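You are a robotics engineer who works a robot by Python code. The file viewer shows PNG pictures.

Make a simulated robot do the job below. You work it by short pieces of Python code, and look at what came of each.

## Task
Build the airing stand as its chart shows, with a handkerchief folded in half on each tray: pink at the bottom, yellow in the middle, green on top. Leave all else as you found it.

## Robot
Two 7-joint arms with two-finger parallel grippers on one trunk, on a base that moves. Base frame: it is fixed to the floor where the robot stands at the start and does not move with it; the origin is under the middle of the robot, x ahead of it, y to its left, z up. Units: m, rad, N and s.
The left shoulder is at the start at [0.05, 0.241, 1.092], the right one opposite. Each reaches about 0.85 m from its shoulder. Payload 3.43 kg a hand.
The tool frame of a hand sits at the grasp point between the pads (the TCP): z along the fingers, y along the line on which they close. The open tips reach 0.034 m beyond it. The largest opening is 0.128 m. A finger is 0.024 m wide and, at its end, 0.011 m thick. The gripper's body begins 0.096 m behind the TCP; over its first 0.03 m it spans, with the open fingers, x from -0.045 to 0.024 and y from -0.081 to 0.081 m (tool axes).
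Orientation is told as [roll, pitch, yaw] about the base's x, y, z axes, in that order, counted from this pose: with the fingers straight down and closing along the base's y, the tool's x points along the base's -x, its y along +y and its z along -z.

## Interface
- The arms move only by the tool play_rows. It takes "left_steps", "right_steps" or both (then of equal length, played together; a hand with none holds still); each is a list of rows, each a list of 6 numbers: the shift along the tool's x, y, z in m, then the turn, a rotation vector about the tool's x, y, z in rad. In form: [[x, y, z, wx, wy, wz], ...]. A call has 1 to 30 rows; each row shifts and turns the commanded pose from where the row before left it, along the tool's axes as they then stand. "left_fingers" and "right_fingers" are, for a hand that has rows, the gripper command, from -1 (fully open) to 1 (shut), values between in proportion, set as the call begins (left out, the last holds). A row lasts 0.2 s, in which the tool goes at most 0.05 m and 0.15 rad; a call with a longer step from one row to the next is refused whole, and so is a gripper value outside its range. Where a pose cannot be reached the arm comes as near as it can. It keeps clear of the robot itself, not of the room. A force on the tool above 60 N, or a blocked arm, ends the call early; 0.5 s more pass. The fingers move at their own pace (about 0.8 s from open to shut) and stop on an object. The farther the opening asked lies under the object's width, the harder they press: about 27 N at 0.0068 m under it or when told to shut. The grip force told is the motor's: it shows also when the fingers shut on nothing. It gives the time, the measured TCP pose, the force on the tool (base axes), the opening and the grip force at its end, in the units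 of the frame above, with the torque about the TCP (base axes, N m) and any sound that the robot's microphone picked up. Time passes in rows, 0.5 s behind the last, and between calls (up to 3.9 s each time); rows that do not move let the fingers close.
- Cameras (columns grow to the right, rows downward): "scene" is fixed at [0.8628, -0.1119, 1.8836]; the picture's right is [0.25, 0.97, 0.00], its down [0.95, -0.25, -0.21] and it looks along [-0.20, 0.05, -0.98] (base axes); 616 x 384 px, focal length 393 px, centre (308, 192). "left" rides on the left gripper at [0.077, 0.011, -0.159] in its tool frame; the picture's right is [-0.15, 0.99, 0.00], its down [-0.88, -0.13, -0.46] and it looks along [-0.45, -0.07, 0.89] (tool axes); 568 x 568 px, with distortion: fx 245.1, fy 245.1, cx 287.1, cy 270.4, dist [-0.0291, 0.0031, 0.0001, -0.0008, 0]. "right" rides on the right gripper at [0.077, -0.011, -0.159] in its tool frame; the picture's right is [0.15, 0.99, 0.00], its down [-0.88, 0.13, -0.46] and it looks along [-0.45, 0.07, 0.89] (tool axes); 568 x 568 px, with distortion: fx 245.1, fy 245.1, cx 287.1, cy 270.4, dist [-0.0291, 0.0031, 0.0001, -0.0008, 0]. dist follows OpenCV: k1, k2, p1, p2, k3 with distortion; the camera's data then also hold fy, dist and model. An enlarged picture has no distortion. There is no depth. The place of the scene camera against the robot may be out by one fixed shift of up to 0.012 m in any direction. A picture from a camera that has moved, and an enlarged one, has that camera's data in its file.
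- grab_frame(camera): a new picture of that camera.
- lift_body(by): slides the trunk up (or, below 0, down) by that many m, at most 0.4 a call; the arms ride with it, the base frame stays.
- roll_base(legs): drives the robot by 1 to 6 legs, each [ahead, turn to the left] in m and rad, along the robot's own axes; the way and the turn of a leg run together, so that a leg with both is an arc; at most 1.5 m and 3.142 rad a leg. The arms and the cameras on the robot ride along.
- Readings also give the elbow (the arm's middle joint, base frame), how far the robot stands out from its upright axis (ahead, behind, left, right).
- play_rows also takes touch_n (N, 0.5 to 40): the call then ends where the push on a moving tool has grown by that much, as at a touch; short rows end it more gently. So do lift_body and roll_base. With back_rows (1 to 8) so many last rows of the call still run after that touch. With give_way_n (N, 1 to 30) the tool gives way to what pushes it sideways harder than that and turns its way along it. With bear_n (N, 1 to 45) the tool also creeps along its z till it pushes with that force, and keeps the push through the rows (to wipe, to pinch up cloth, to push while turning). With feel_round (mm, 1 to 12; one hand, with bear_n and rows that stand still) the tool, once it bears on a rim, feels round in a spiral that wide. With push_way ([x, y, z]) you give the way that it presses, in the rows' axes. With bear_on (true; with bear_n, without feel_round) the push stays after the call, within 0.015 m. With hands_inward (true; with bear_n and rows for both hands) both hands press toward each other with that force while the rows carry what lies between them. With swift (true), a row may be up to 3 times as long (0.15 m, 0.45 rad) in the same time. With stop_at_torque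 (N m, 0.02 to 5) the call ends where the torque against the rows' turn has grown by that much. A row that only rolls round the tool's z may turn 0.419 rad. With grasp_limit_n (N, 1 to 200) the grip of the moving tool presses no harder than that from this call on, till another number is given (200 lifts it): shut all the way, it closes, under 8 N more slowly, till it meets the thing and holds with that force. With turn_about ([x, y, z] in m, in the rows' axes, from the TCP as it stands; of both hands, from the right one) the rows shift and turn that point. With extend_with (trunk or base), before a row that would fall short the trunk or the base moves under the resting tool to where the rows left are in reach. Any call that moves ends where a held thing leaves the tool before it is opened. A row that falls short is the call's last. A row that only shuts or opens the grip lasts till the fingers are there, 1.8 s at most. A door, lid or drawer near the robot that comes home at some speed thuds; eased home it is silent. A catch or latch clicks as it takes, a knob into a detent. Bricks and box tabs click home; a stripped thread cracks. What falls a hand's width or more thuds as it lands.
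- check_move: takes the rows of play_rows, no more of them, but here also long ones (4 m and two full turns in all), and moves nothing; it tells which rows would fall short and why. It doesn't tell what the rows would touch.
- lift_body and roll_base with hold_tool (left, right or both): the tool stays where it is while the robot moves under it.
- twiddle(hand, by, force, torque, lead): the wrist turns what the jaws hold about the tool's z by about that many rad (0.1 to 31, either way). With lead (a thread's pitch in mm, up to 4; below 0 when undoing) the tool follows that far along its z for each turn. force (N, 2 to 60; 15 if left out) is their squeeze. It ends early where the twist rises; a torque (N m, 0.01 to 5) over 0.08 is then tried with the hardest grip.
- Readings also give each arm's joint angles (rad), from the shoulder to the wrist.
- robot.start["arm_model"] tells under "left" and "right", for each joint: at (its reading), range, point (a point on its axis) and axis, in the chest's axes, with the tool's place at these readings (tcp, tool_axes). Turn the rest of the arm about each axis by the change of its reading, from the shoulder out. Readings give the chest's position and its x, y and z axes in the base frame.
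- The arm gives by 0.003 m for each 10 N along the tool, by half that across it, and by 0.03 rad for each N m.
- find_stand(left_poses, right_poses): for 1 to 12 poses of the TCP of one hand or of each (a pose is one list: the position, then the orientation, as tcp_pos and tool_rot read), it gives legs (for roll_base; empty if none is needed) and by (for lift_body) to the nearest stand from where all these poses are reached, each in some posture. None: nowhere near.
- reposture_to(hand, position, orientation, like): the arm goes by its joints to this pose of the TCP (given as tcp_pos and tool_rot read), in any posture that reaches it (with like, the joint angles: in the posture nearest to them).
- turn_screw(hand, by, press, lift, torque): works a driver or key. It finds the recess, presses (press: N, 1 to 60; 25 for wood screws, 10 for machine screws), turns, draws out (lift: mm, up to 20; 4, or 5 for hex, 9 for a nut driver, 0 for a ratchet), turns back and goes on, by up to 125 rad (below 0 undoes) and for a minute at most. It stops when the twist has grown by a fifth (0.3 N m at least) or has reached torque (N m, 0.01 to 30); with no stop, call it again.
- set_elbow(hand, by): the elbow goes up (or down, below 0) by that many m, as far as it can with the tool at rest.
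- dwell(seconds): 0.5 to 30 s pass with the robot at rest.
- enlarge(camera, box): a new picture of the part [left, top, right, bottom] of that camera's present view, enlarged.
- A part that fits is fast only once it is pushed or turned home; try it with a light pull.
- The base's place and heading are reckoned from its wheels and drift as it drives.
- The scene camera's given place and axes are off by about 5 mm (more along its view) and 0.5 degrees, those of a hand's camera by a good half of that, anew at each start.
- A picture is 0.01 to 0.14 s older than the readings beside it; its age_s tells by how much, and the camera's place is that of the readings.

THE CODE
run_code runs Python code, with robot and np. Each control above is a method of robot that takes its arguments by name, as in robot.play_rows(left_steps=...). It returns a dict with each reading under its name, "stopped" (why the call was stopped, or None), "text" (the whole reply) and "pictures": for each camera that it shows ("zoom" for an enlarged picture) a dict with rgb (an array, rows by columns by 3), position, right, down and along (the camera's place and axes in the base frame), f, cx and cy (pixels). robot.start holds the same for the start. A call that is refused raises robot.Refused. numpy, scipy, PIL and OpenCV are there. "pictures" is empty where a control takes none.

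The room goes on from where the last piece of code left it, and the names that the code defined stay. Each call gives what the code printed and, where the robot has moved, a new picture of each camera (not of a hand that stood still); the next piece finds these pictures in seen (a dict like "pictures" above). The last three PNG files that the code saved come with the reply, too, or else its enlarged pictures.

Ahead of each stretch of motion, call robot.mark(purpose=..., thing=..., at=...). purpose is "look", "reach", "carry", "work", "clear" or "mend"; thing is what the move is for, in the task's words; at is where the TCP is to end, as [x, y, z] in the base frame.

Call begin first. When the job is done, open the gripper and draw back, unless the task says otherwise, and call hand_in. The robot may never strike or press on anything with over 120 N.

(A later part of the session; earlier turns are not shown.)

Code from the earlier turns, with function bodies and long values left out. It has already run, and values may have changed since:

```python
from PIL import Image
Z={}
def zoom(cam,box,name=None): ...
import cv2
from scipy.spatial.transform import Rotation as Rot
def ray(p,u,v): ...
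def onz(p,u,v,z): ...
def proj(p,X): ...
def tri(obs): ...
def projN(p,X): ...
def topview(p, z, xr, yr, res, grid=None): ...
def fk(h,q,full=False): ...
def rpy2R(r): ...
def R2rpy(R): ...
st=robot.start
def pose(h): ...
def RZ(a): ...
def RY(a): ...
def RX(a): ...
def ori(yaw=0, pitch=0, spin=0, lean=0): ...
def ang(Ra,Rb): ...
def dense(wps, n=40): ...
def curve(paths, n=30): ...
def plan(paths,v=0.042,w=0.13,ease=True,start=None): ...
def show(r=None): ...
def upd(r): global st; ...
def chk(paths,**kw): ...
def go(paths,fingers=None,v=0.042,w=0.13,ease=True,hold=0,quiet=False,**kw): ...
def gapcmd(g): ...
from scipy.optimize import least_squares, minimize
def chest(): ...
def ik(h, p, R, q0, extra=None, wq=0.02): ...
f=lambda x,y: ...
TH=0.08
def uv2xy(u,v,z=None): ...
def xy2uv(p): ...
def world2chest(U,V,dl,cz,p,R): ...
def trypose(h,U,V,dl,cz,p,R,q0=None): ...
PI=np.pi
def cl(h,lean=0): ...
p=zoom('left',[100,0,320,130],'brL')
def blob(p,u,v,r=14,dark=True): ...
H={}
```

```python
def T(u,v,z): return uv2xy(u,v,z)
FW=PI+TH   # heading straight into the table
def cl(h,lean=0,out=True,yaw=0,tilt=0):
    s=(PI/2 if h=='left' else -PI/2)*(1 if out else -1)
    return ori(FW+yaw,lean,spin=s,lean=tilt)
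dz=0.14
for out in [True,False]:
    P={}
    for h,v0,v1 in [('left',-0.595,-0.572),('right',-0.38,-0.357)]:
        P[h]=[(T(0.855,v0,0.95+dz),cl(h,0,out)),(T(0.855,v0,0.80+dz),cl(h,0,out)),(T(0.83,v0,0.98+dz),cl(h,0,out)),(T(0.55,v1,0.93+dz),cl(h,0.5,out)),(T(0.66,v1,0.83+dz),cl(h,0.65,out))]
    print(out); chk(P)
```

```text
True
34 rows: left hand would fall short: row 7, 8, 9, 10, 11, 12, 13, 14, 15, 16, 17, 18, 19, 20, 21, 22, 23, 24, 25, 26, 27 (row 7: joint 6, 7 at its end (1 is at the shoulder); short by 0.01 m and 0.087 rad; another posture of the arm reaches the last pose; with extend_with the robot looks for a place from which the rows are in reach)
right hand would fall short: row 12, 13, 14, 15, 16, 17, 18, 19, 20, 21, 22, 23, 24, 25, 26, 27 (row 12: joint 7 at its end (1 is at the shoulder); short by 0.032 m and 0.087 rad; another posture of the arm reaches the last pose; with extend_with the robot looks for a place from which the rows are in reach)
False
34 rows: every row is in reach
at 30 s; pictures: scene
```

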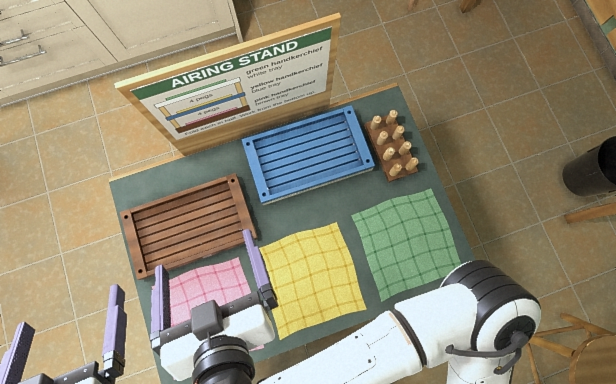

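```python
for sp in [0.205,0.195,0.18,0.16]:
    P={}
    for h,s in [('left',-1),('right',1)]:
        P[h]=[(T(0.855,-0.487+s*0.13,0.95+dz),cl(h,0,False)),(T(0.855,-0.487+s*sp/2,0.85+dz),cl(h,0,False))]
    print(sp); chk(P)
Image.fromarray(Z['pink']['rgb']).save('a.png')
print(Z['pink']['rgb'].shape)
```

```text
0.205
18 rows: every row is in reach
0.195
18 rows: every row is in reach
0.18
18 rows: every row is in reach
0.16
18 rows: every row is in reach
(384, 616, 3)
at 30 s; pictures: scene, a.png
```

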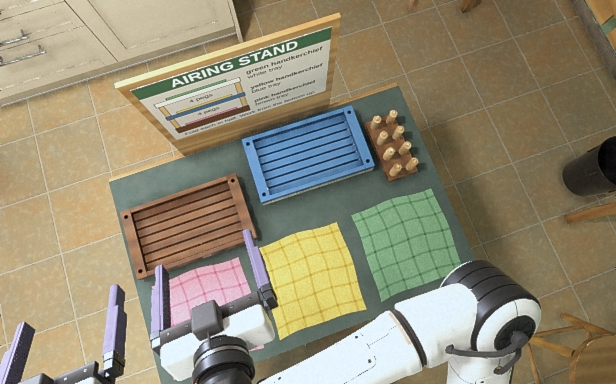

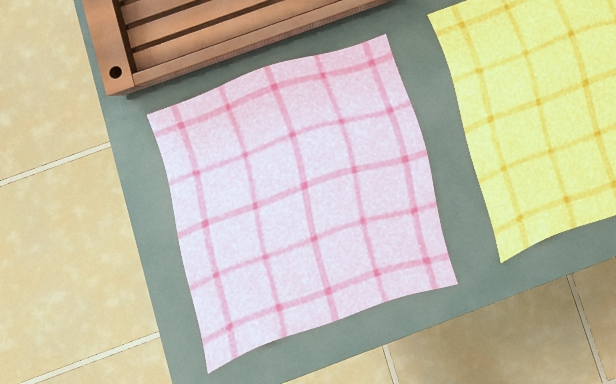

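```python
OFF=np.array([-0.003,-0.015,0])
zc=0.773
cs=[onz(Z['pink'],*uv,zc)+OFF for uv in [(147,115),(386,35),(457,284),(208,373)]]
print(np.array([xy2uv(c) for c in cs]))
mL=onz(Z['pink'],178,240,zc)+OFF; mR=onz(Z['pink'],428,156,zc)+OFF
print(xy2uv(mL),xy2uv(mR),np.linalg.norm(mL-mR))
e=(mR-mL)/np.linalg.norm(mR-mL); yawc=np.arctan2(e[1],e[0])-PI/2-TH; print('yaw',yawc)
gL=mL+e*0.012; gR=mR-e*0.012
up=lambda p,z: np.array([p[0],p[1],z])
robot.mark(purpose='reach',thing='pink handkerchief',at=list(up(gR,0.80)))
upd(robot.lift_body(by=-0.14))
P={'left':[(up(gL-e*0.01,1.03),ori(FW+yawc,0.42,spin=-0.8)),(up(gL,0.88),cl('left',0,False,yawc))],
   'right':[(up(gR+e*0.03,1.03),ori(FW+yawc,0.42,spin=0.8)),(up(gR,0.88),cl('right',0,False,yawc))]}
r=chk(P)
if 'every row' in r['text']:
    go(P,{'left':gapcmd(0.042),'right':gapcmd(0.042)})
```

```text
[[ 0.7292 -0.6088  0.773 ]
 [ 0.7328 -0.3613  0.773 ]
 [ 0.982  -0.3669  0.773 ]
 [ 0.9794 -0.6143  0.773 ]]
[ 0.8539 -0.6102  0.773 ] [ 0.8593 -0.3571  0.773 ] 0.2531441469486698
yaw -0.021395869661585173
16 rows: every row is in reach
t 36.1 stopped None base [1.2584, -0.2077, -2.985] chest z 1.0891 out [0.47, 0.28, 0.56, 0.31]
  left [0.8993, -0.5274, 0.8795] [0.002, -0.002, -1.51] F [0.2, 0.3, 1.0] M [-0.03, -0.13, 0.06] gap 0.0415 0.0 q [1.836, 1.031, -1.801, 2.019, -1.45, 1.513, -0.698] el [1.12, -0.731, 1.131]
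  right [0.8855, -0.2996, 0.879] [0.004, 0.0, 1.628] F [0.2, -0.3, 1.1] M [0.08, 0.05, 0.16] gap 0.042 0.0 q [1.768, 0.133, -1.696, 1.693, -1.391, 1.45, 0.065] el [0.869, -0.001, 1.147]
   left joints allow a turn about the tool's z of [2.269, -3.665]
   right joints allow a turn about the tool's z of [3.491, -2.967]
at 36 s; pictures: scene, right, left
```

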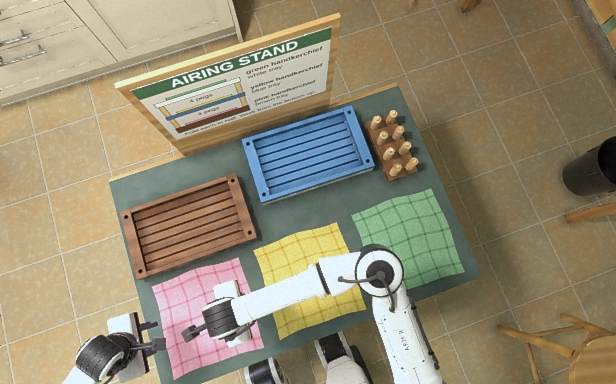

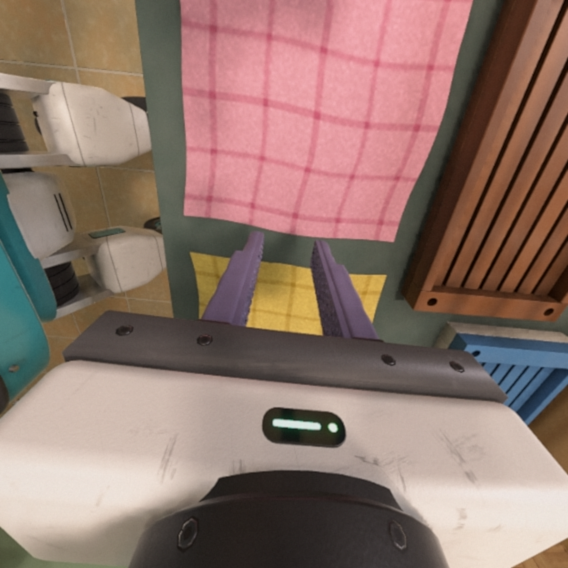

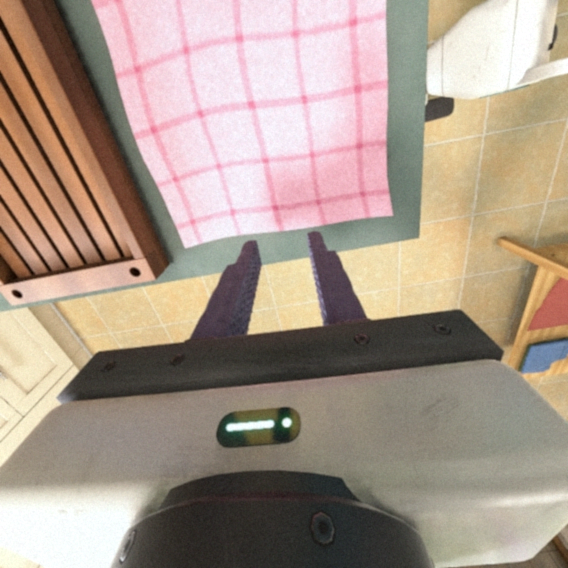

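```python
V5=seen; ST5=st
def zoomv(cam,box,name,scale=2):
    p=zoom(cam,box,name); p['cam']=cam; p['epoch']=EPOCH
    if cam!='scene': p['tcp'],p['R']=pose(cam)
    if scale: 
        im=Image.fromarray(p['rgb']); im.resize((int(im.width*scale),int(im.height*scale)),Image.BICUBIC).save(name+'.png')
    return p
EPOCH=1
zoomv('right',[170,60,470,360],'p5R');zoomv('left',[110,50,410,350],'p5L');zoomv('scene',[110,270,270,384],'p5S')
zoomv('right',[410,240,568,398],'p5Rh',0);zoomv('left',[0,200,160,360],'p5Lh',0);
```

```text
at 36 s; pictures: p5R.png, p5L.png, p5S.png
```

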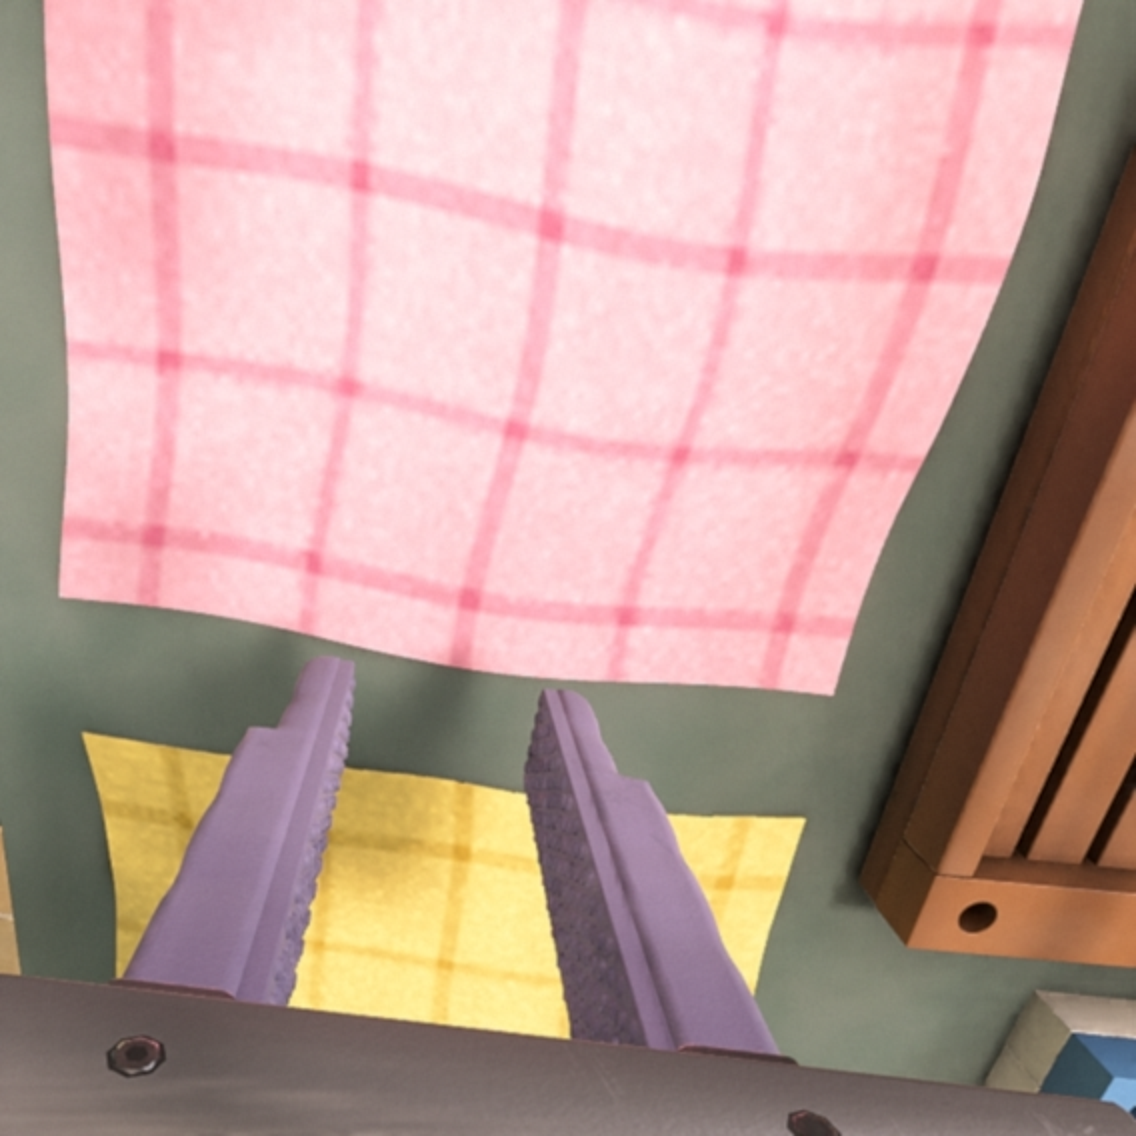

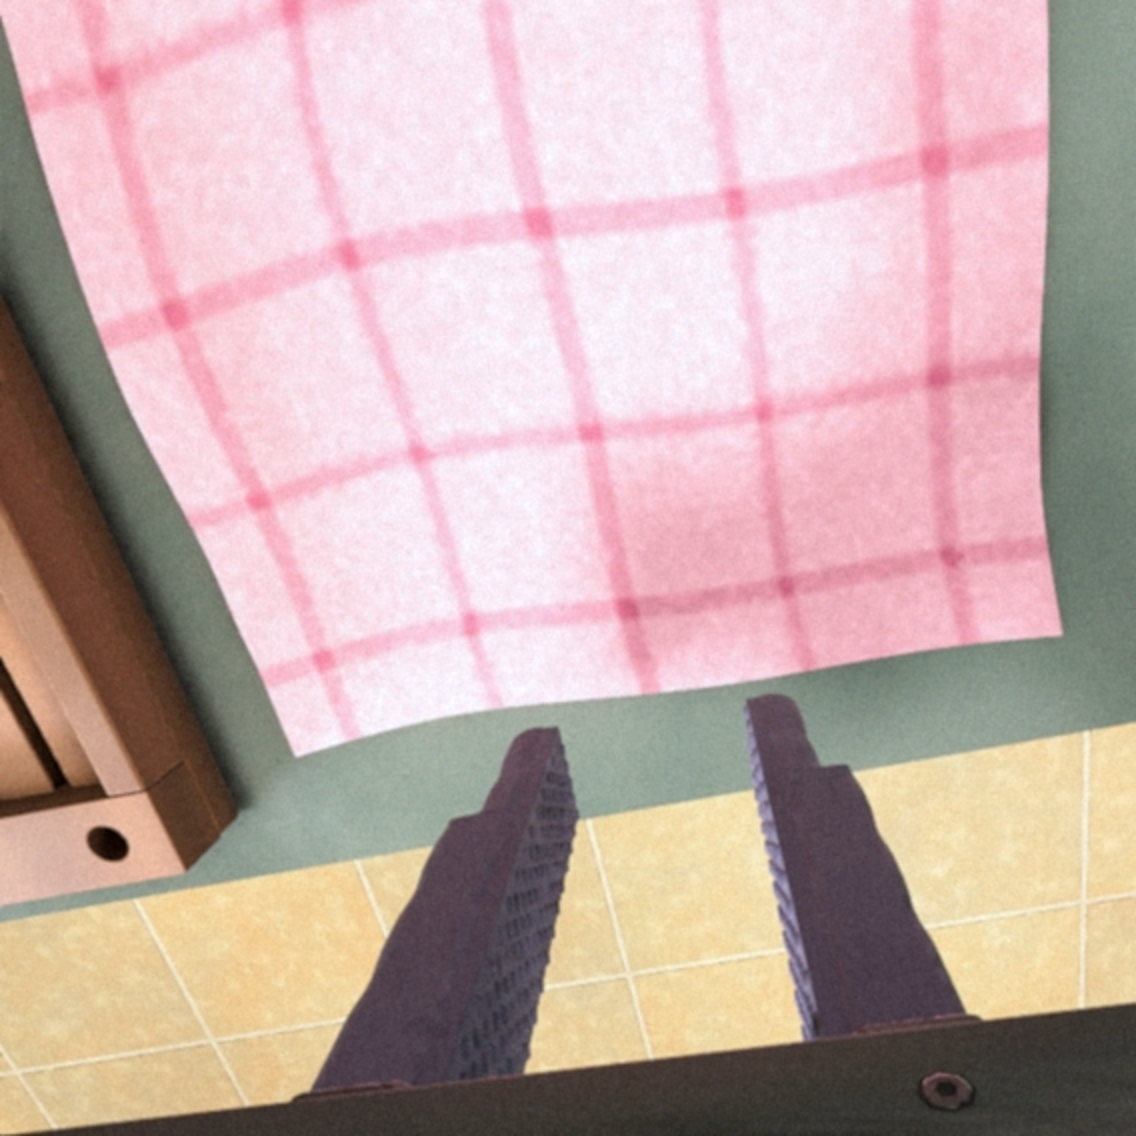

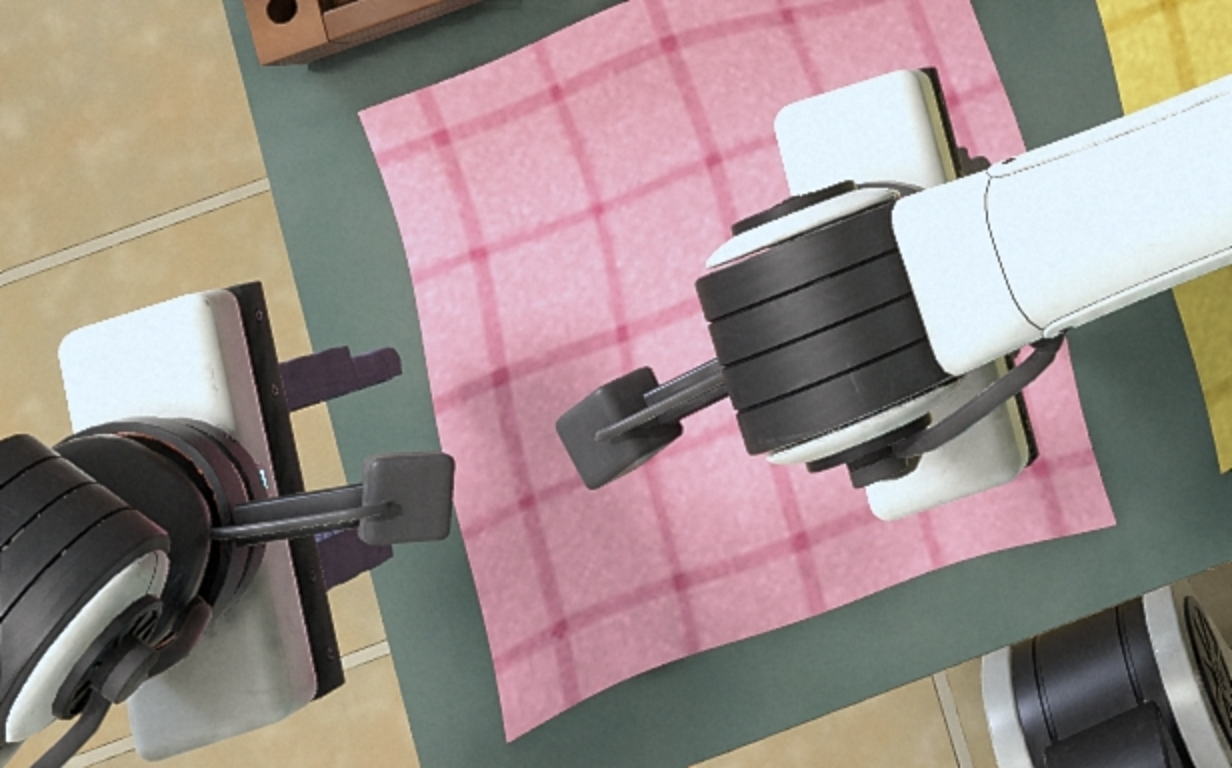

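```python
for n,c,e in [('brR','right',1),('brL','left',1),('blR','right',1),('blL','left',1),('chartR','right',1),('L1','left',0),('R1','right',0),('Rb','right',0),('Lb','left',0),('Ll','left',0),('Rr','right',0)]:
    Z[n]['cam']=c;Z[n]['epoch']=e
for n in ['blue','pegs','brown','S1','pink','yel','grn']: Z[n]['cam']='scene';Z[n]['epoch']=1
OBS=[];TIPS=[]
def ob(pic,name,u,v,s=1.0,sc=1,bl=0):
    u/=sc;v/=sc
    if bl: u,v,_=blob(Z[pic],u,v,bl)
    OBS.append((pic,name,u,v,s))
for n,r_,l_,s_ in [('NR',(128,145),(112,331),(491,207)),('NL',(985,394),(1022,202),(155,326)),('FL',(700,771),(1021,657),(111,159)),('FR',(63,618),(358,746),(439,48))]:
    ob('brR','br'+n,*r_,.5,2,18);ob('brL','br'+n,*l_,.5,2,18);ob('brown','br'+n,*s_,.5,1,10)
ob('p5R','brNR',978,916,.5,2,16); ob('p5L','brNL',108,843,.5,2,16)
def auto(pic,name,X,r=14,s=.5):
    uv=proj(Z[pic],X); u,v,a=blob(Z[pic],*uv,r); print(pic,name,uv.round(1),round(u,1),round(v,1),a); OBS.append((pic,name,u,v,s))
# plaid crossings of pink: (row from back 0..4, col from left(-v) 0..4)
R_={(4,2):(163,146),(3,2):(361,176),(2,2):(552,225),(1,2):(738,259),(0,2):(926,266),(4,4):(153,535),(2,4):(470,598),(0,4):(785,625),(2,3):(517,430)}
L_={(0,2):(176,315),(1,2):(347,254),(2,2):(538,221),(3,2):(735,201),(4,2):(934,160),(0,0):(323,658),(2,0):(627,608),(4,0):(952,555),(2,1):(591,432)}
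S_={(0,2):(274,87),(1,2):(292,134),(2,2):(305,186),(3,2):(315,238),(4,2):(328,291),(0,0):(180,125),(2,0):(205,224),(4,0):(230,326),(2,4):(405,159),(0,4):(373,63),(4,4):(427,261)}
for k,v in R_.items(): ob('p5R','pk%d%d'%k,*v,1.2,2)
for k,v in L_.items(): ob('p5L','pk%d%d'%k,*v,1.2,2)
for k,v in S_.items(): ob('pink','pk%d%d'%k,*v,1.2,1)
for n,s_,pic,uv in [('pkFL',(147,115),'p5L',(298,757)),('pkNL',(208,373),'p5L',(1063,635)),('pkFR',(386,35),'p5R',(834,696)),('pkNR',(457,284),'p5R',(59,596))]:
    ob('pink',n,*s_,1.0);ob(pic,n,*uv,.7,2)
ob('brR','pkFL',1090,137,.7,2)
ob('p5R','ylFL',806,818,.7,2);ob('p5R','ylNL',81,731,.7,2);ob('pink','ylFL',428,14,1);ob('pink','ylNL',501,262,1);ob('brL','ylFL',44,52,.7,2)
ob('brL','blNL',96,629,.5,2,16);ob('brL','blFL',308,921,.5,2,14);ob('blue','blNL',161,318,.5,1,10);ob('blue','blFL',110,156,.5,1,10)
ob('blue','blFR',433,55,.5,1,10);ob('blue','blNR',493,211,.5,1,10);ob('L1','blFR',150,261,.5,1,16)
ob('chartR','blFL',568-313*568/900,568-744*568/900,.5,1,10);ob('chartR','blFR',568-821*568/900,568-865*568/900,.5,1,12);ob('chartR','brFR',568-184*568/900,568-853*568/900,.5,1,12)
TIPS+=[('p5R',353/2,662/2,-1,0.042),('p5R',541/2,692/2,1,0.042),('p5L',557/2,728/2,-1,0.0415),('p5L',747/2,701/2,1,0.0415)]
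CAL={'left':np.zeros(6),'right':np.zeros(6),'scene':np.zeros(6)}; EP={0:np.array([-0.003,-0.015,0]),1:np.zeros(3)}; REF=1
def corr(p,cal=None,ep=None):
    cal=(cal or CAL)[p['cam']]
    A=np.array([p['right'],p['down'],p['along']],float).T
    pos=np.array(p['position'],float)+(A@cal[:3] if p['cam']!='scene' else cal[:3]); A=A@Rot.from_rotvec(cal[3:]).as_matrix()
    if p['cam']!='scene':
        e=(ep or EP)[p['epoch']]; pos=ep2w(pos,e); A=RZ(e[2])@A
    q=dict(p); q.update(position=pos,right=A[:,0],down=A[:,1],along=A[:,2]); return q
PIV=np.array([0.7,-0.3,0])
def ep2w(x,e): return RZ(e[2])@(x-PIV)+PIV+[e[0],e[1],0]
def w2ep(x,e): return RZ(-e[2])@(np.array(x)-PIV-[e[0],e[1],0])+PIV
PTS={}
def bundle(verbose=True):
    global CAL,EP,PTS,TIPG
    from collections import Counter
    cnt=Counter(o[1] for o in OBS); names=sorted(n for n in cnt if cnt[n]>1)
    O=[o for o in OBS if o[1] in names]
    eps=[e for e in EP if e!=REF]
    X0=[tri([(corr(Z[o[0]]),o[2],o[3]) for o in O if o[1]==n])[0] for n in names]
    x0=np.r_[CAL['left'],CAL['right'],CAL['scene'],0.012,0.034,0.0,np.concatenate([EP[e] for e in eps]),np.ravel(X0)]
    pics=sorted({o[0] for o in O}); idx={n:i for i,n in enumerate(names)}
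    by={k:[i for i,o in enumerate(O) if o[0]==k] for k in pics}
    def unpack(x):
        cal={'left':x[:6],'right':x[6:12],'scene':x[12:18]}; ep={REF:np.zeros(3)}
        for i,e in enumerate(eps): ep[e]=x[21+3*i:24+3*i]
        return cal,ep,x[18:21],x[21+3*len(eps):].reshape(-1,3)
    def res(x):
        cal,ep,tg,X=unpack(x); r=np.zeros((len(O),2))
        for k in pics:
            q=corr(Z[k],cal,ep); ii=by[k]
            u,v=projN(q,X[[idx[O[i][1]] for i in ii]])
            sg=np.array([np.hypot(O[i][4],q['f']*(0.0012 if q['cam']!='scene' else 0)) for i in ii])
            r[ii,0]=(u-[O[i][2] for i in ii])/sg; r[ii,1]=(v-[O[i][3] for i in ii])/sg
        rt=[]
        for k,u,v,s,g in TIPS:
            p=Z[k]; q=corr(p,cal,{p['epoch']:np.zeros(3)})
            rt+=list((proj(q,p['tcp']+p['R']@[tg[0],s*(g/2+tg[2]),tg[1]])-[u,v])/0.8)
        pr=[cal[h][:3]/0.002 for h in ['left','right']]+[cal[h][3:]/0.004 for h in ['left','right']]+[cal['scene'][:3]/[.03,.03,.01],cal['scene'][3:]/[.007,.007,.03],(tg-[.012,.034,0])/.002]+[ep[e]/[.03,.03,.03] for e in eps]
        return np.r_[r.ravel(),rt,np.concatenate(pr)]
    s=least_squares(res,x0,x_scale=0.001,loss='soft_l1',f_scale=2)
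    CAL,EP,TIPG,X=unpack(s.x); PTS=dict(zip(names,X))
    r=s.fun[:2*len(O)].reshape(-1,2)
    if verbose:
        print('rms',np.sqrt((r**2).mean()),'tips',s.fun[2*len(O):2*len(O)+2*len(TIPS)].round(1),TIPG)
        for o,ri in zip(O,r):
            if np.abs(ri).max()>2.2: print('  big',o[:2],ri.round(1))
        print(CAL,EP)
bundle()
for n in PTS: print(n,PTS[n],xy2uv(PTS[n]))
```

```text
rms 0.2396527109762605 tips [-0.5  0.8  0.8 -0.8  1.  -0.  -0.2 -0.1] [0.0111 0.0332 0.0009]
{'left': array([ 0.0028,  0.0006, -0.0017,  0.0023, -0.0009,  0.0038]), 'right': array([-0.0011,  0.0007, -0.0014,  0.0027,  0.0022, -0.0027]), 'scene': array([-0.0117, -0.018 , -0.0028,  0.0005,  0.0017, -0.0156])} {1: array([0., 0., 0.]), 0: array([-0.0171, -0.0184,  0.0117])}
blFL [ 0.4481 -0.2018  0.8059] [ 0.4306 -0.237   0.8059]
blFR [0.4242 0.1057 0.8072] [0.4313 0.0714 0.8072]
blNL [ 0.6042 -0.1895  0.8068] [ 0.5872 -0.2372  0.8068]
brFL [ 0.5732 -0.5744  0.7992] [ 0.5254 -0.6184  0.7992]
brFR [ 0.5424 -0.267   0.8003] [ 0.5193 -0.3094  0.8003]
brNL [ 0.7289 -0.5583  0.8002] [ 0.682  -0.6147  0.8002]
brNR [ 0.6978 -0.2512  0.8007] [ 0.6755 -0.3061  0.8007]
pk00 [ 0.7913 -0.5189  0.7592] [ 0.7473 -0.5805  0.7592]
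pk02 [ 0.7769 -0.422   0.7595] [ 0.7407 -0.4827  0.7595]
pk04 [ 0.7772 -0.3208  0.7604] [ 0.7491 -0.3819  0.7604]
pk12 [ 0.827  -0.4127  0.7605] [ 0.7914 -0.4775  0.7605]
pk20 [ 0.8902 -0.5104  0.7633] [ 0.8465 -0.5799  0.7633]
pk22 [ 0.8782 -0.4099  0.7605] [ 0.8426 -0.4788  0.7605]
pk24 [ 0.8772 -0.3085  0.7593] [ 0.8498 -0.3776  0.7593]
pk32 [ 0.9293 -0.4101  0.7593] [ 0.8936 -0.4831  0.7593]
pk40 [ 0.9883 -0.5032  0.7639] [ 0.9449 -0.5805  0.7639]
pk42 [ 0.9799 -0.4061  0.7601] [ 0.9443 -0.4831  0.7601]
pk44 [ 0.9763 -0.3076  0.7593] [ 0.9486 -0.3846  0.7593]
pkFL [ 0.773  -0.5516  0.7572] [ 0.7264 -0.6116  0.7572]
pkFR [ 0.7532 -0.302   0.7622] [ 0.7266 -0.3612  0.7622]
pkNL [ 1.0245 -0.5309  0.7628] [ 0.9788 -0.6111  0.7628]
pkNR [ 1.0034 -0.2833  0.7611] [ 0.9775 -0.3626  0.7611]
ylFL [ 0.7428 -0.2561  0.7591] [ 0.72   -0.3146  0.7591]
ylNL [ 0.9953 -0.2379  0.7601] [ 0.9731 -0.3167  0.7601]
at 36 s; pictures: none, as the robot has not moved
```

```python
def cz(pic,u,v,z,sc=2): return xy2uv(onz(corr(Z[pic]),u/sc,v/sc,z))
print(cz('p5L',652,694,.762),cz('p5R',459,666,.76))
robot.mark(purpose='reach',thing='pink handkerchief',at=list(T(0.8545,-0.371,0.794)))
go({'left':[(T(0.852,-0.591,0.80),cl('left',0,False,-0.01))],'right':[(T(0.8545,-0.371,0.80),cl('right',0,False,-0.01))]},v=0.03)
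ZR=[[0.]*6]
upd(robot.play_rows(left_steps=ZR*5,right_steps=ZR*5,bear_n=8)); show(); print(st['text'][:200])
```

```text
[ 0.8491 -0.6085  0.762 ] [ 0.8502 -0.3553  0.76  ]
t 37.4 stopped None base [1.2584, -0.2077, -2.985] chest z 1.0888 out [0.48, 0.28, 0.56, 0.31]
  left [0.8962, -0.5216, 0.7997] [-0.002, 0.007, -1.501] F [1.5, 0.0, 1.6] M [0.11, 0.15, 0.03] gap 0.0415 0.1 q [1.696, 1.0, -1.901, 2.004, -1.6, 1.332, -0.663] el [1.107, -0.727, 1.105]
  right [0.8823, -0.3014, 0.7995] [0.002, -0.003, 1.637] F [-0.7, -2.8, 1.3] M [0.61, -0.17, 0.17] gap 0.042 0.1 q [1.637, 0.105, -1.81, 1.662, -1.525, 1.339, 0.061] el [0.865, -0.01, 1.105]
   left joints allow a turn about the tool's z of [2.269, -3.665]
   right joints allow a turn about the tool's z of [2.967, -2.967]
t 38.9 stopped None base [1.2584, -0.2077, -2.985] chest z 1.0889 out [0.48, 0.28, 0.56, 0.31]
  left [0.8963, -0.5212, 0.7953] [-0.002, 0.005, -1.503] F [1.5, -1.7, 8.2] M [0.1, -0.13, 0.02] gap 0.0418 0.2 q [1.684, 0.993, -1.904, 1.997, -1.609, 1.325, -0.661] el [1.105, -0.726, 1.103]
  right [0.8822, -0.3014, 0.7951] [-0.002, 0.0, 1.644] F [0.0, -1.6, 7.9] M [0.59, -0.08, 0.3] gap 0.042 0.0 q [1.627, 0.105, -1.813, 1.655, -1.531, 1.332, 0.049] el [0.865, -0.01, 1.102]
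   left_mean force [1.35, -1.0, 3.83]
   right_mean force [-0.18, -2.31, 4.2]
   left joints allow a turn about the tool's z of [2.269, -3.665]
   right joints allow a turn about the tool's z of [2.967, -2.967]
clock: 38.9
left_tcp_pos: [0.8963, -0.5212, 0.7953]
left_tool_rot: [-0.002, 0.005, -1.503]
left_contact_force: [1.5, -1.7, 8.2]
left_mean force: [1.35, -1.0, 3.83]
left_moment: [0.1, -0.13, 0.02]
left
at 39 s; pictures: scene, right, left
```

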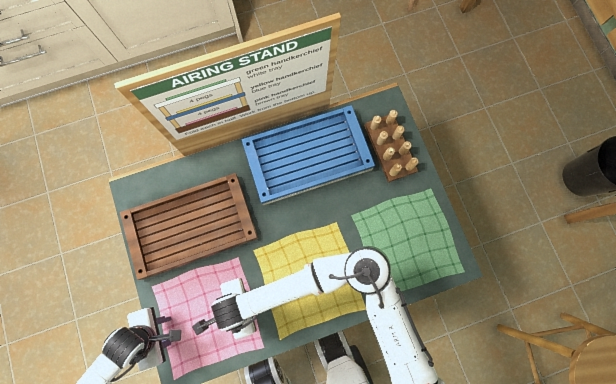

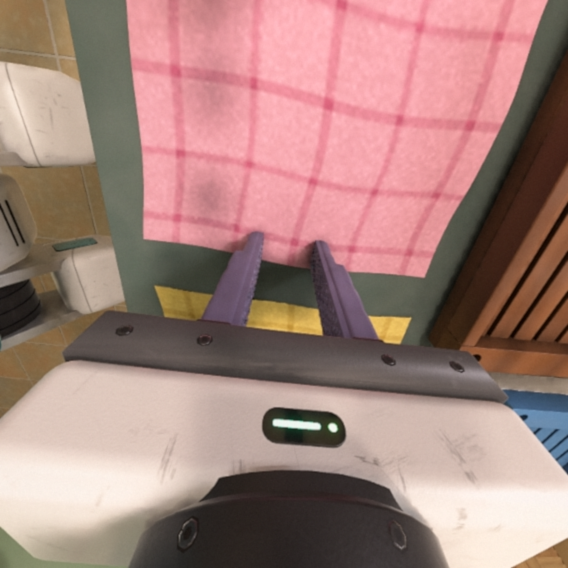

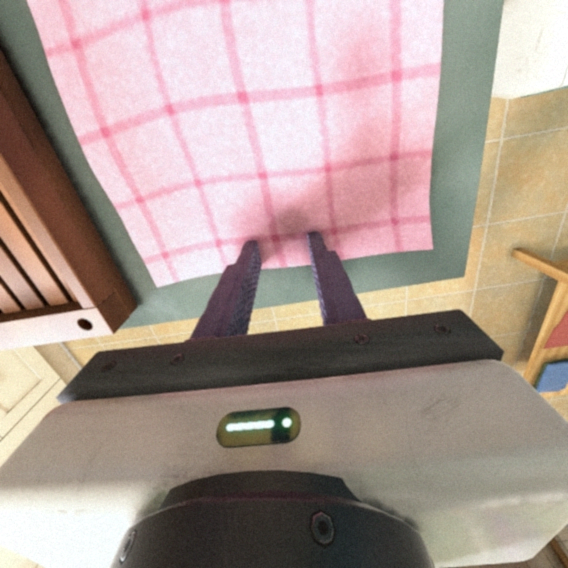

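```python
robot.mark(purpose='work',thing='pinch the pink handkerchief on its middle line',at=list(pose('right')[0]))
upd(robot.play_rows(left_steps=ZR*5,right_steps=ZR*5,left_fingers=1,right_fingers=1,bear_n=8)); show()
zoomv('right',[170,130,410,370],'aR',0);zoomv('left',[170,130,410,370],'aL',0);
```

```text
t 41.8 stopped None base [1.2584, -0.2077, -2.985] chest z 1.0888 out [0.48, 0.28, 0.56, 0.31]
  left [0.8968, -0.5204, 0.7952] [-0.002, 0.002, -1.499] F [1.9, 0.5, 9.2] M [0.14, -0.26, -0.01] gap 0.0 21.4 q [1.682, 0.991, -1.902, 1.998, -1.613, 1.326, -0.654] el [1.104, -0.726, 1.103]
  right [0.8819, -0.3026, 0.7952] [0.005, 0.005, 1.646] F [-0.7, -2.3, 7.9] M [0.38, -0.14, 0.21] gap 0.0019 27.2 q [1.628, 0.105, -1.813, 1.658, -1.539, 1.325, 0.054] el [0.865, -0.01, 1.102]
   left_mean force [1.45, 0.5, 8.16]
   right_mean force [-0.75, -2.26, 7.9]
   left joints allow a turn about the tool's z of [2.269, -3.665]
   right joints allow a turn about the tool's z of [2.967, -2.967]
at 42 s; pictures: scene, right, left, 058_zoom.png, 059_zoom.png
```

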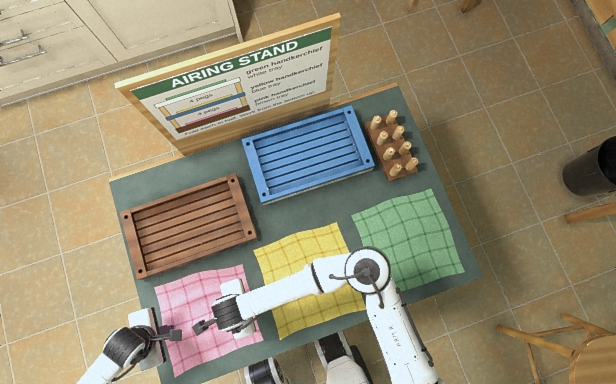

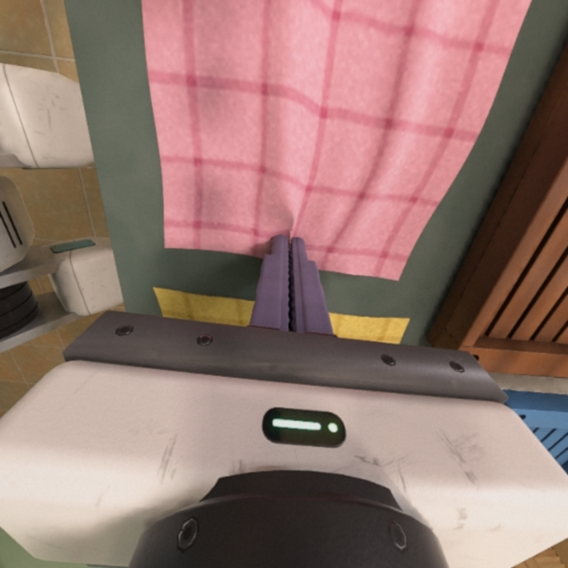

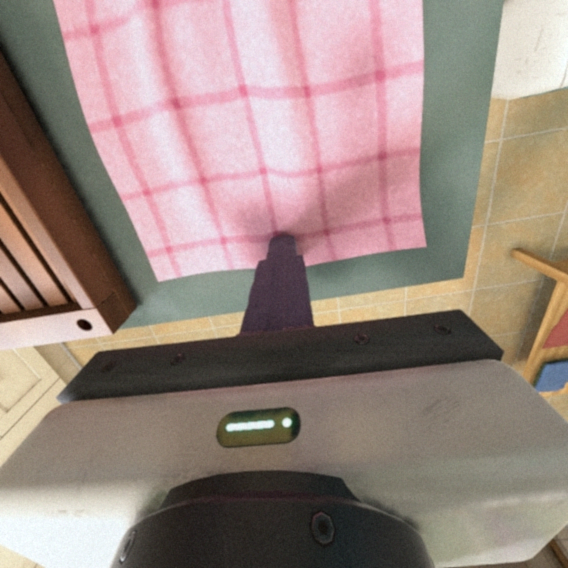

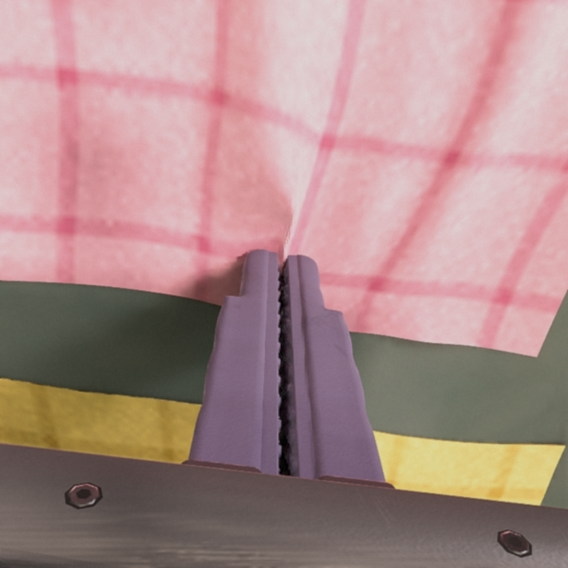

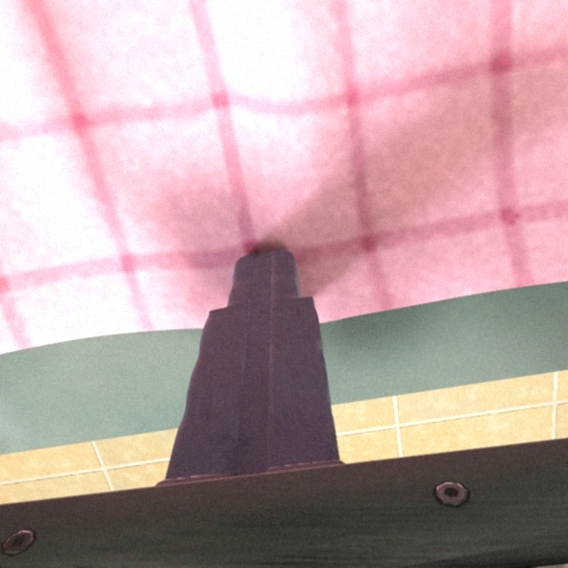

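```python
zoomv('left',[140,110,440,410],'bL');zoomv('right',[140,110,440,410],'bR');zoomv('scene',[130,250,280,384],'bS')
def sv(cam,u,v,z,S=None):
    p=dict((S or seen)[cam]); p['cam']=cam;p['epoch']=EPOCH
    return xy2uv(onz(corr(p),u,v,z))
print(sv('left',160,281,.76),sv('left',427,247,.762),sv('right',399,280,.76),sv('right',165,248,.76))
print(xy2uv(pose('left')[0]),xy2uv(pose('right')[0]))
```

```text
[ 0.7338 -0.6043  0.76  ] [ 0.9738 -0.6077  0.762 ] [ 0.7473 -0.3558  0.76  ] [ 0.9592 -0.3575  0.76  ]
[ 0.8523 -0.5904  0.7952] [ 0.8549 -0.3721  0.7952]
at 42 s; pictures: bL.png, bR.png, bS.png
```

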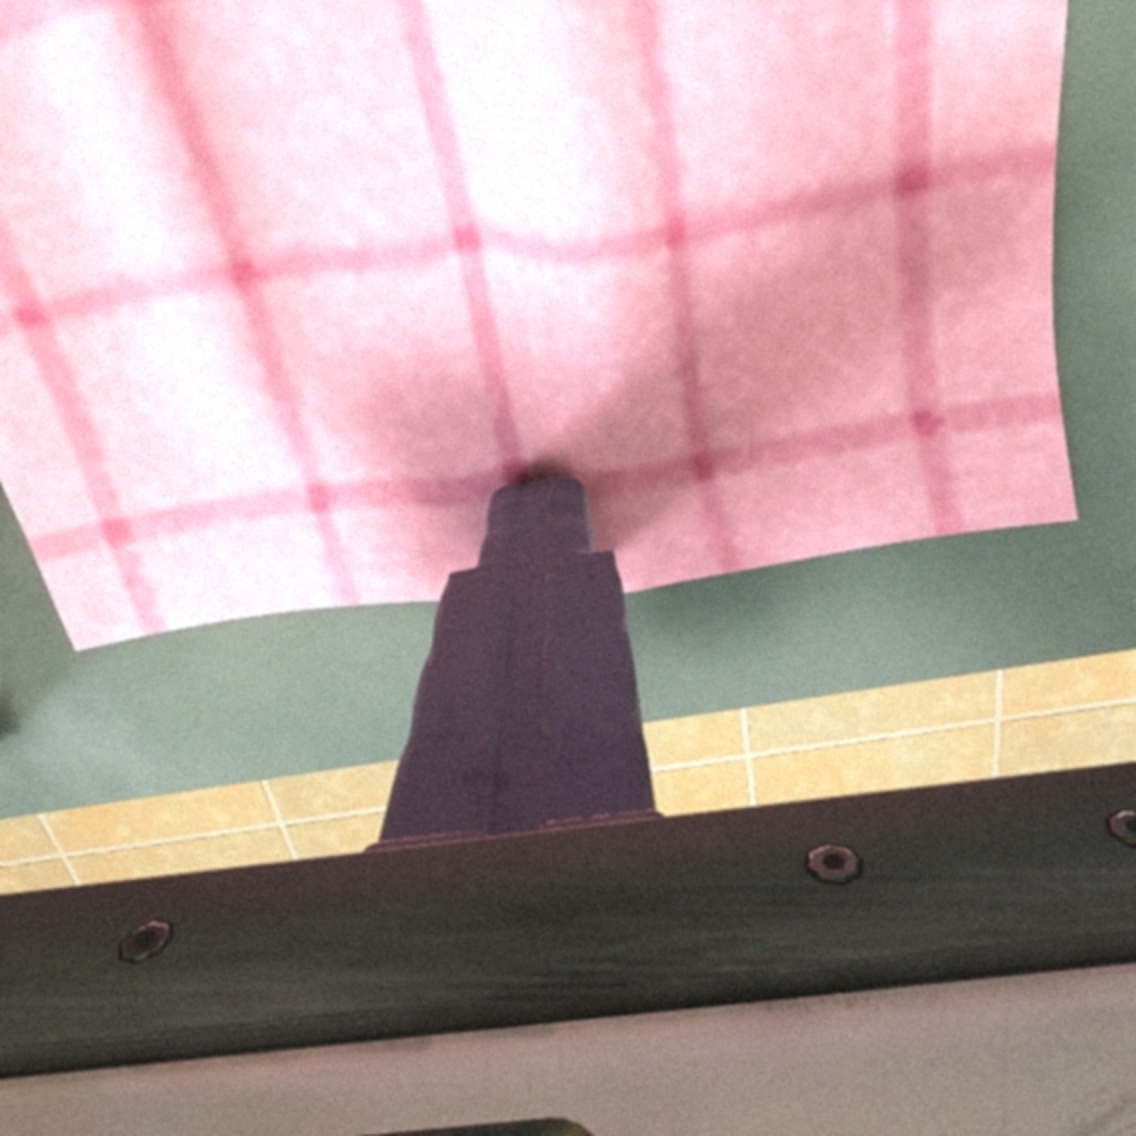

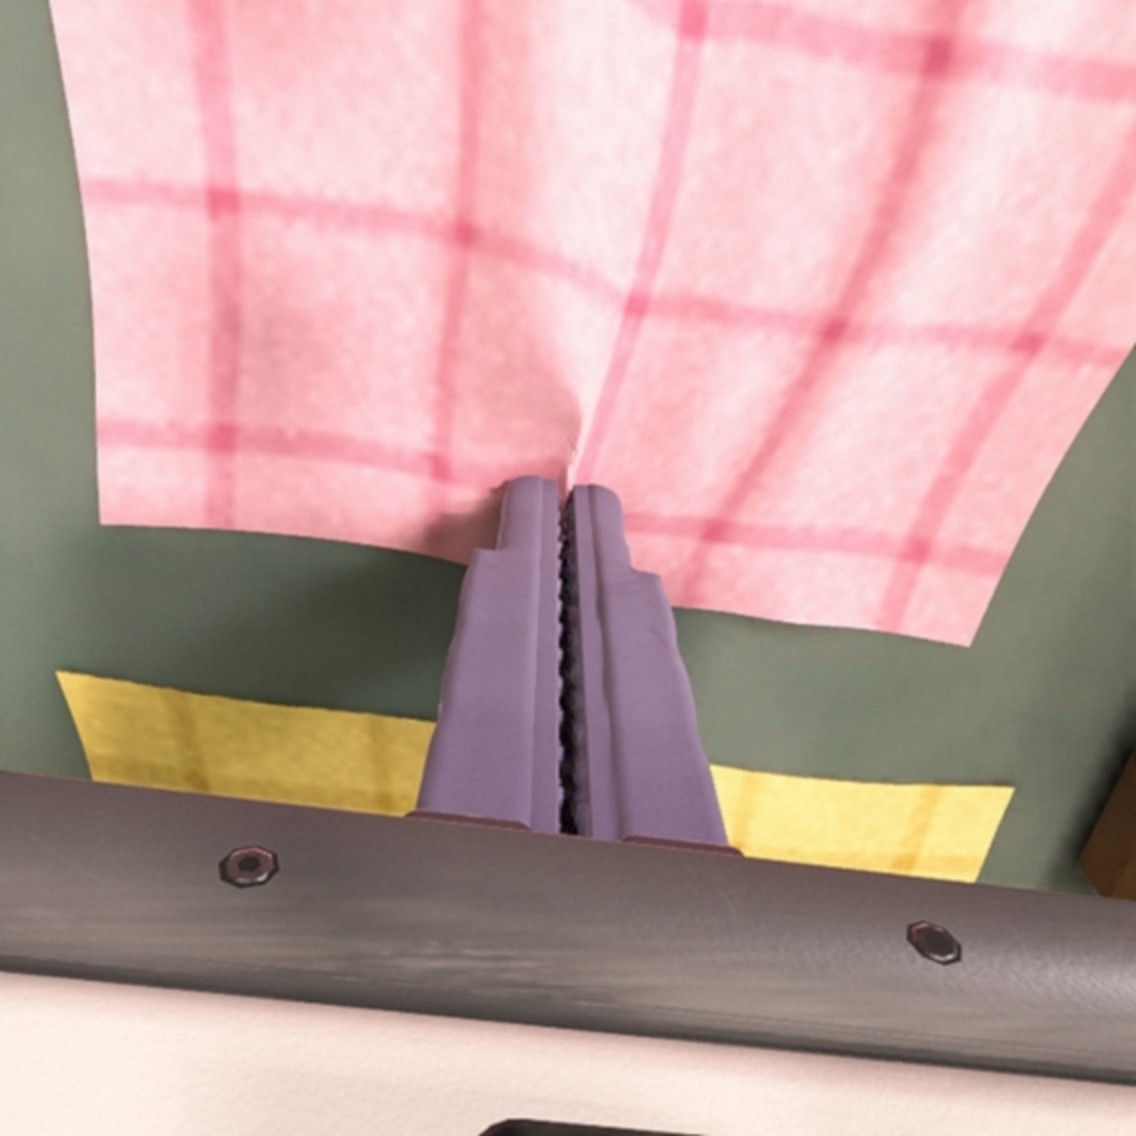

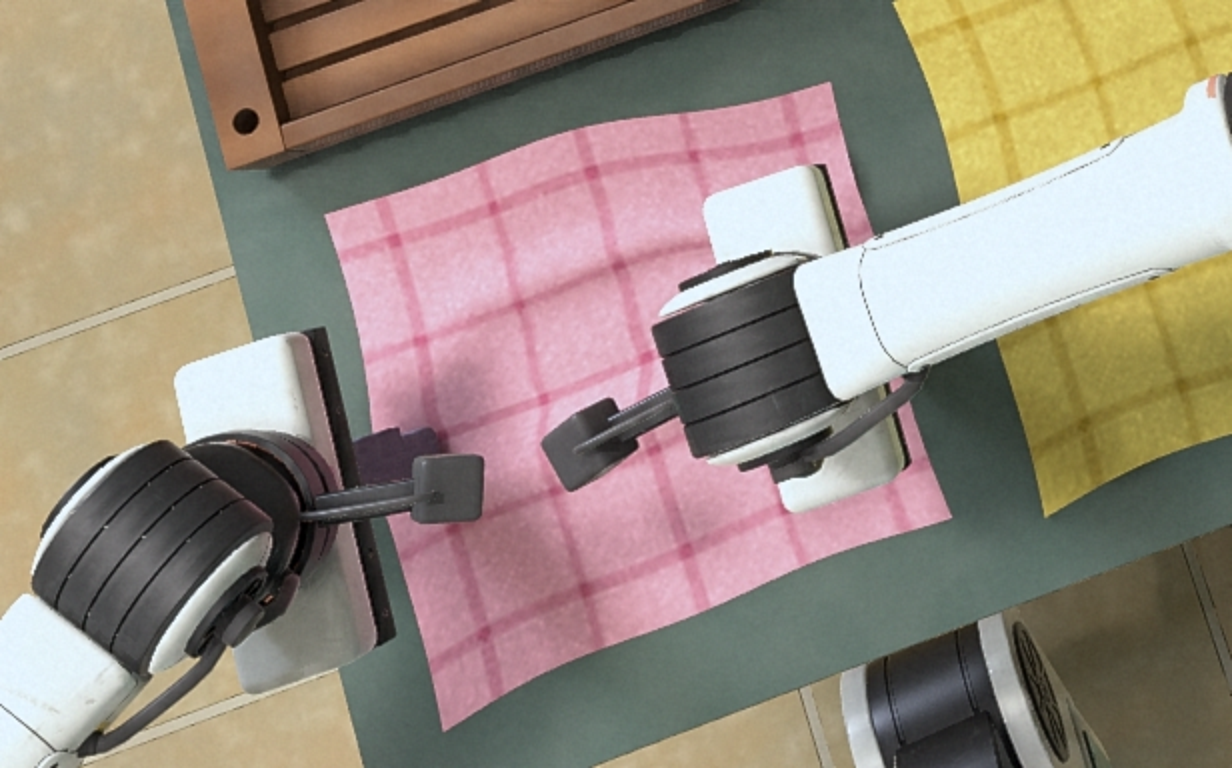

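```python
robot.mark(purpose='mend',thing='pink handkerchief: pinch the left end again',at=list(T(0.853,-0.584,0.796)))
go({'left':[(T(0.853,-0.588,0.812),cl('left',0,False,-0.01)),(T(0.853,-0.585,0.812),cl('left',0,False,-0.01))],
    'right':[(T(0.855,-0.372,0.805),cl('right',0,False,-0.01)),(T(0.855,-0.372,0.806),cl('right',0,False,-0.01))]},{'left':gapcmd(0.052)},v=0.015,hold=1)
zoomv('left',[140,110,440,410],'bL',1.5);
```

```text
t 43.1 stopped None base [1.2584, -0.2077, -2.985] chest z 1.0888 out [0.47, 0.28, 0.56, 0.31]
  left [0.8968, -0.5157, 0.8088] [-0.002, 0.002, -1.508] F [-0.3, -0.8, 0.0] M [0.16, -0.25, -0.2] gap 0.0523 0.0 q [1.705, 0.988, -1.881, 2.014, -1.588, 1.358, -0.649] el [1.104, -0.725, 1.108]
  right [0.8818, -0.3016, 0.8039] [-0.009, -0.007, 1.637] F [-0.7, -1.4, 1.6] M [0.44, -0.24, 0.03] gap 0.0019 27.1 q [1.641, 0.103, -1.799, 1.651, -1.51, 1.353, 0.051] el [0.865, -0.011, 1.106]
   left joints allow a turn about the tool's z of [2.269, -3.665]
   right joints allow a turn about the tool's z of [2.967, -2.967]
at 43 s; pictures: scene, right, left, bL.png
```

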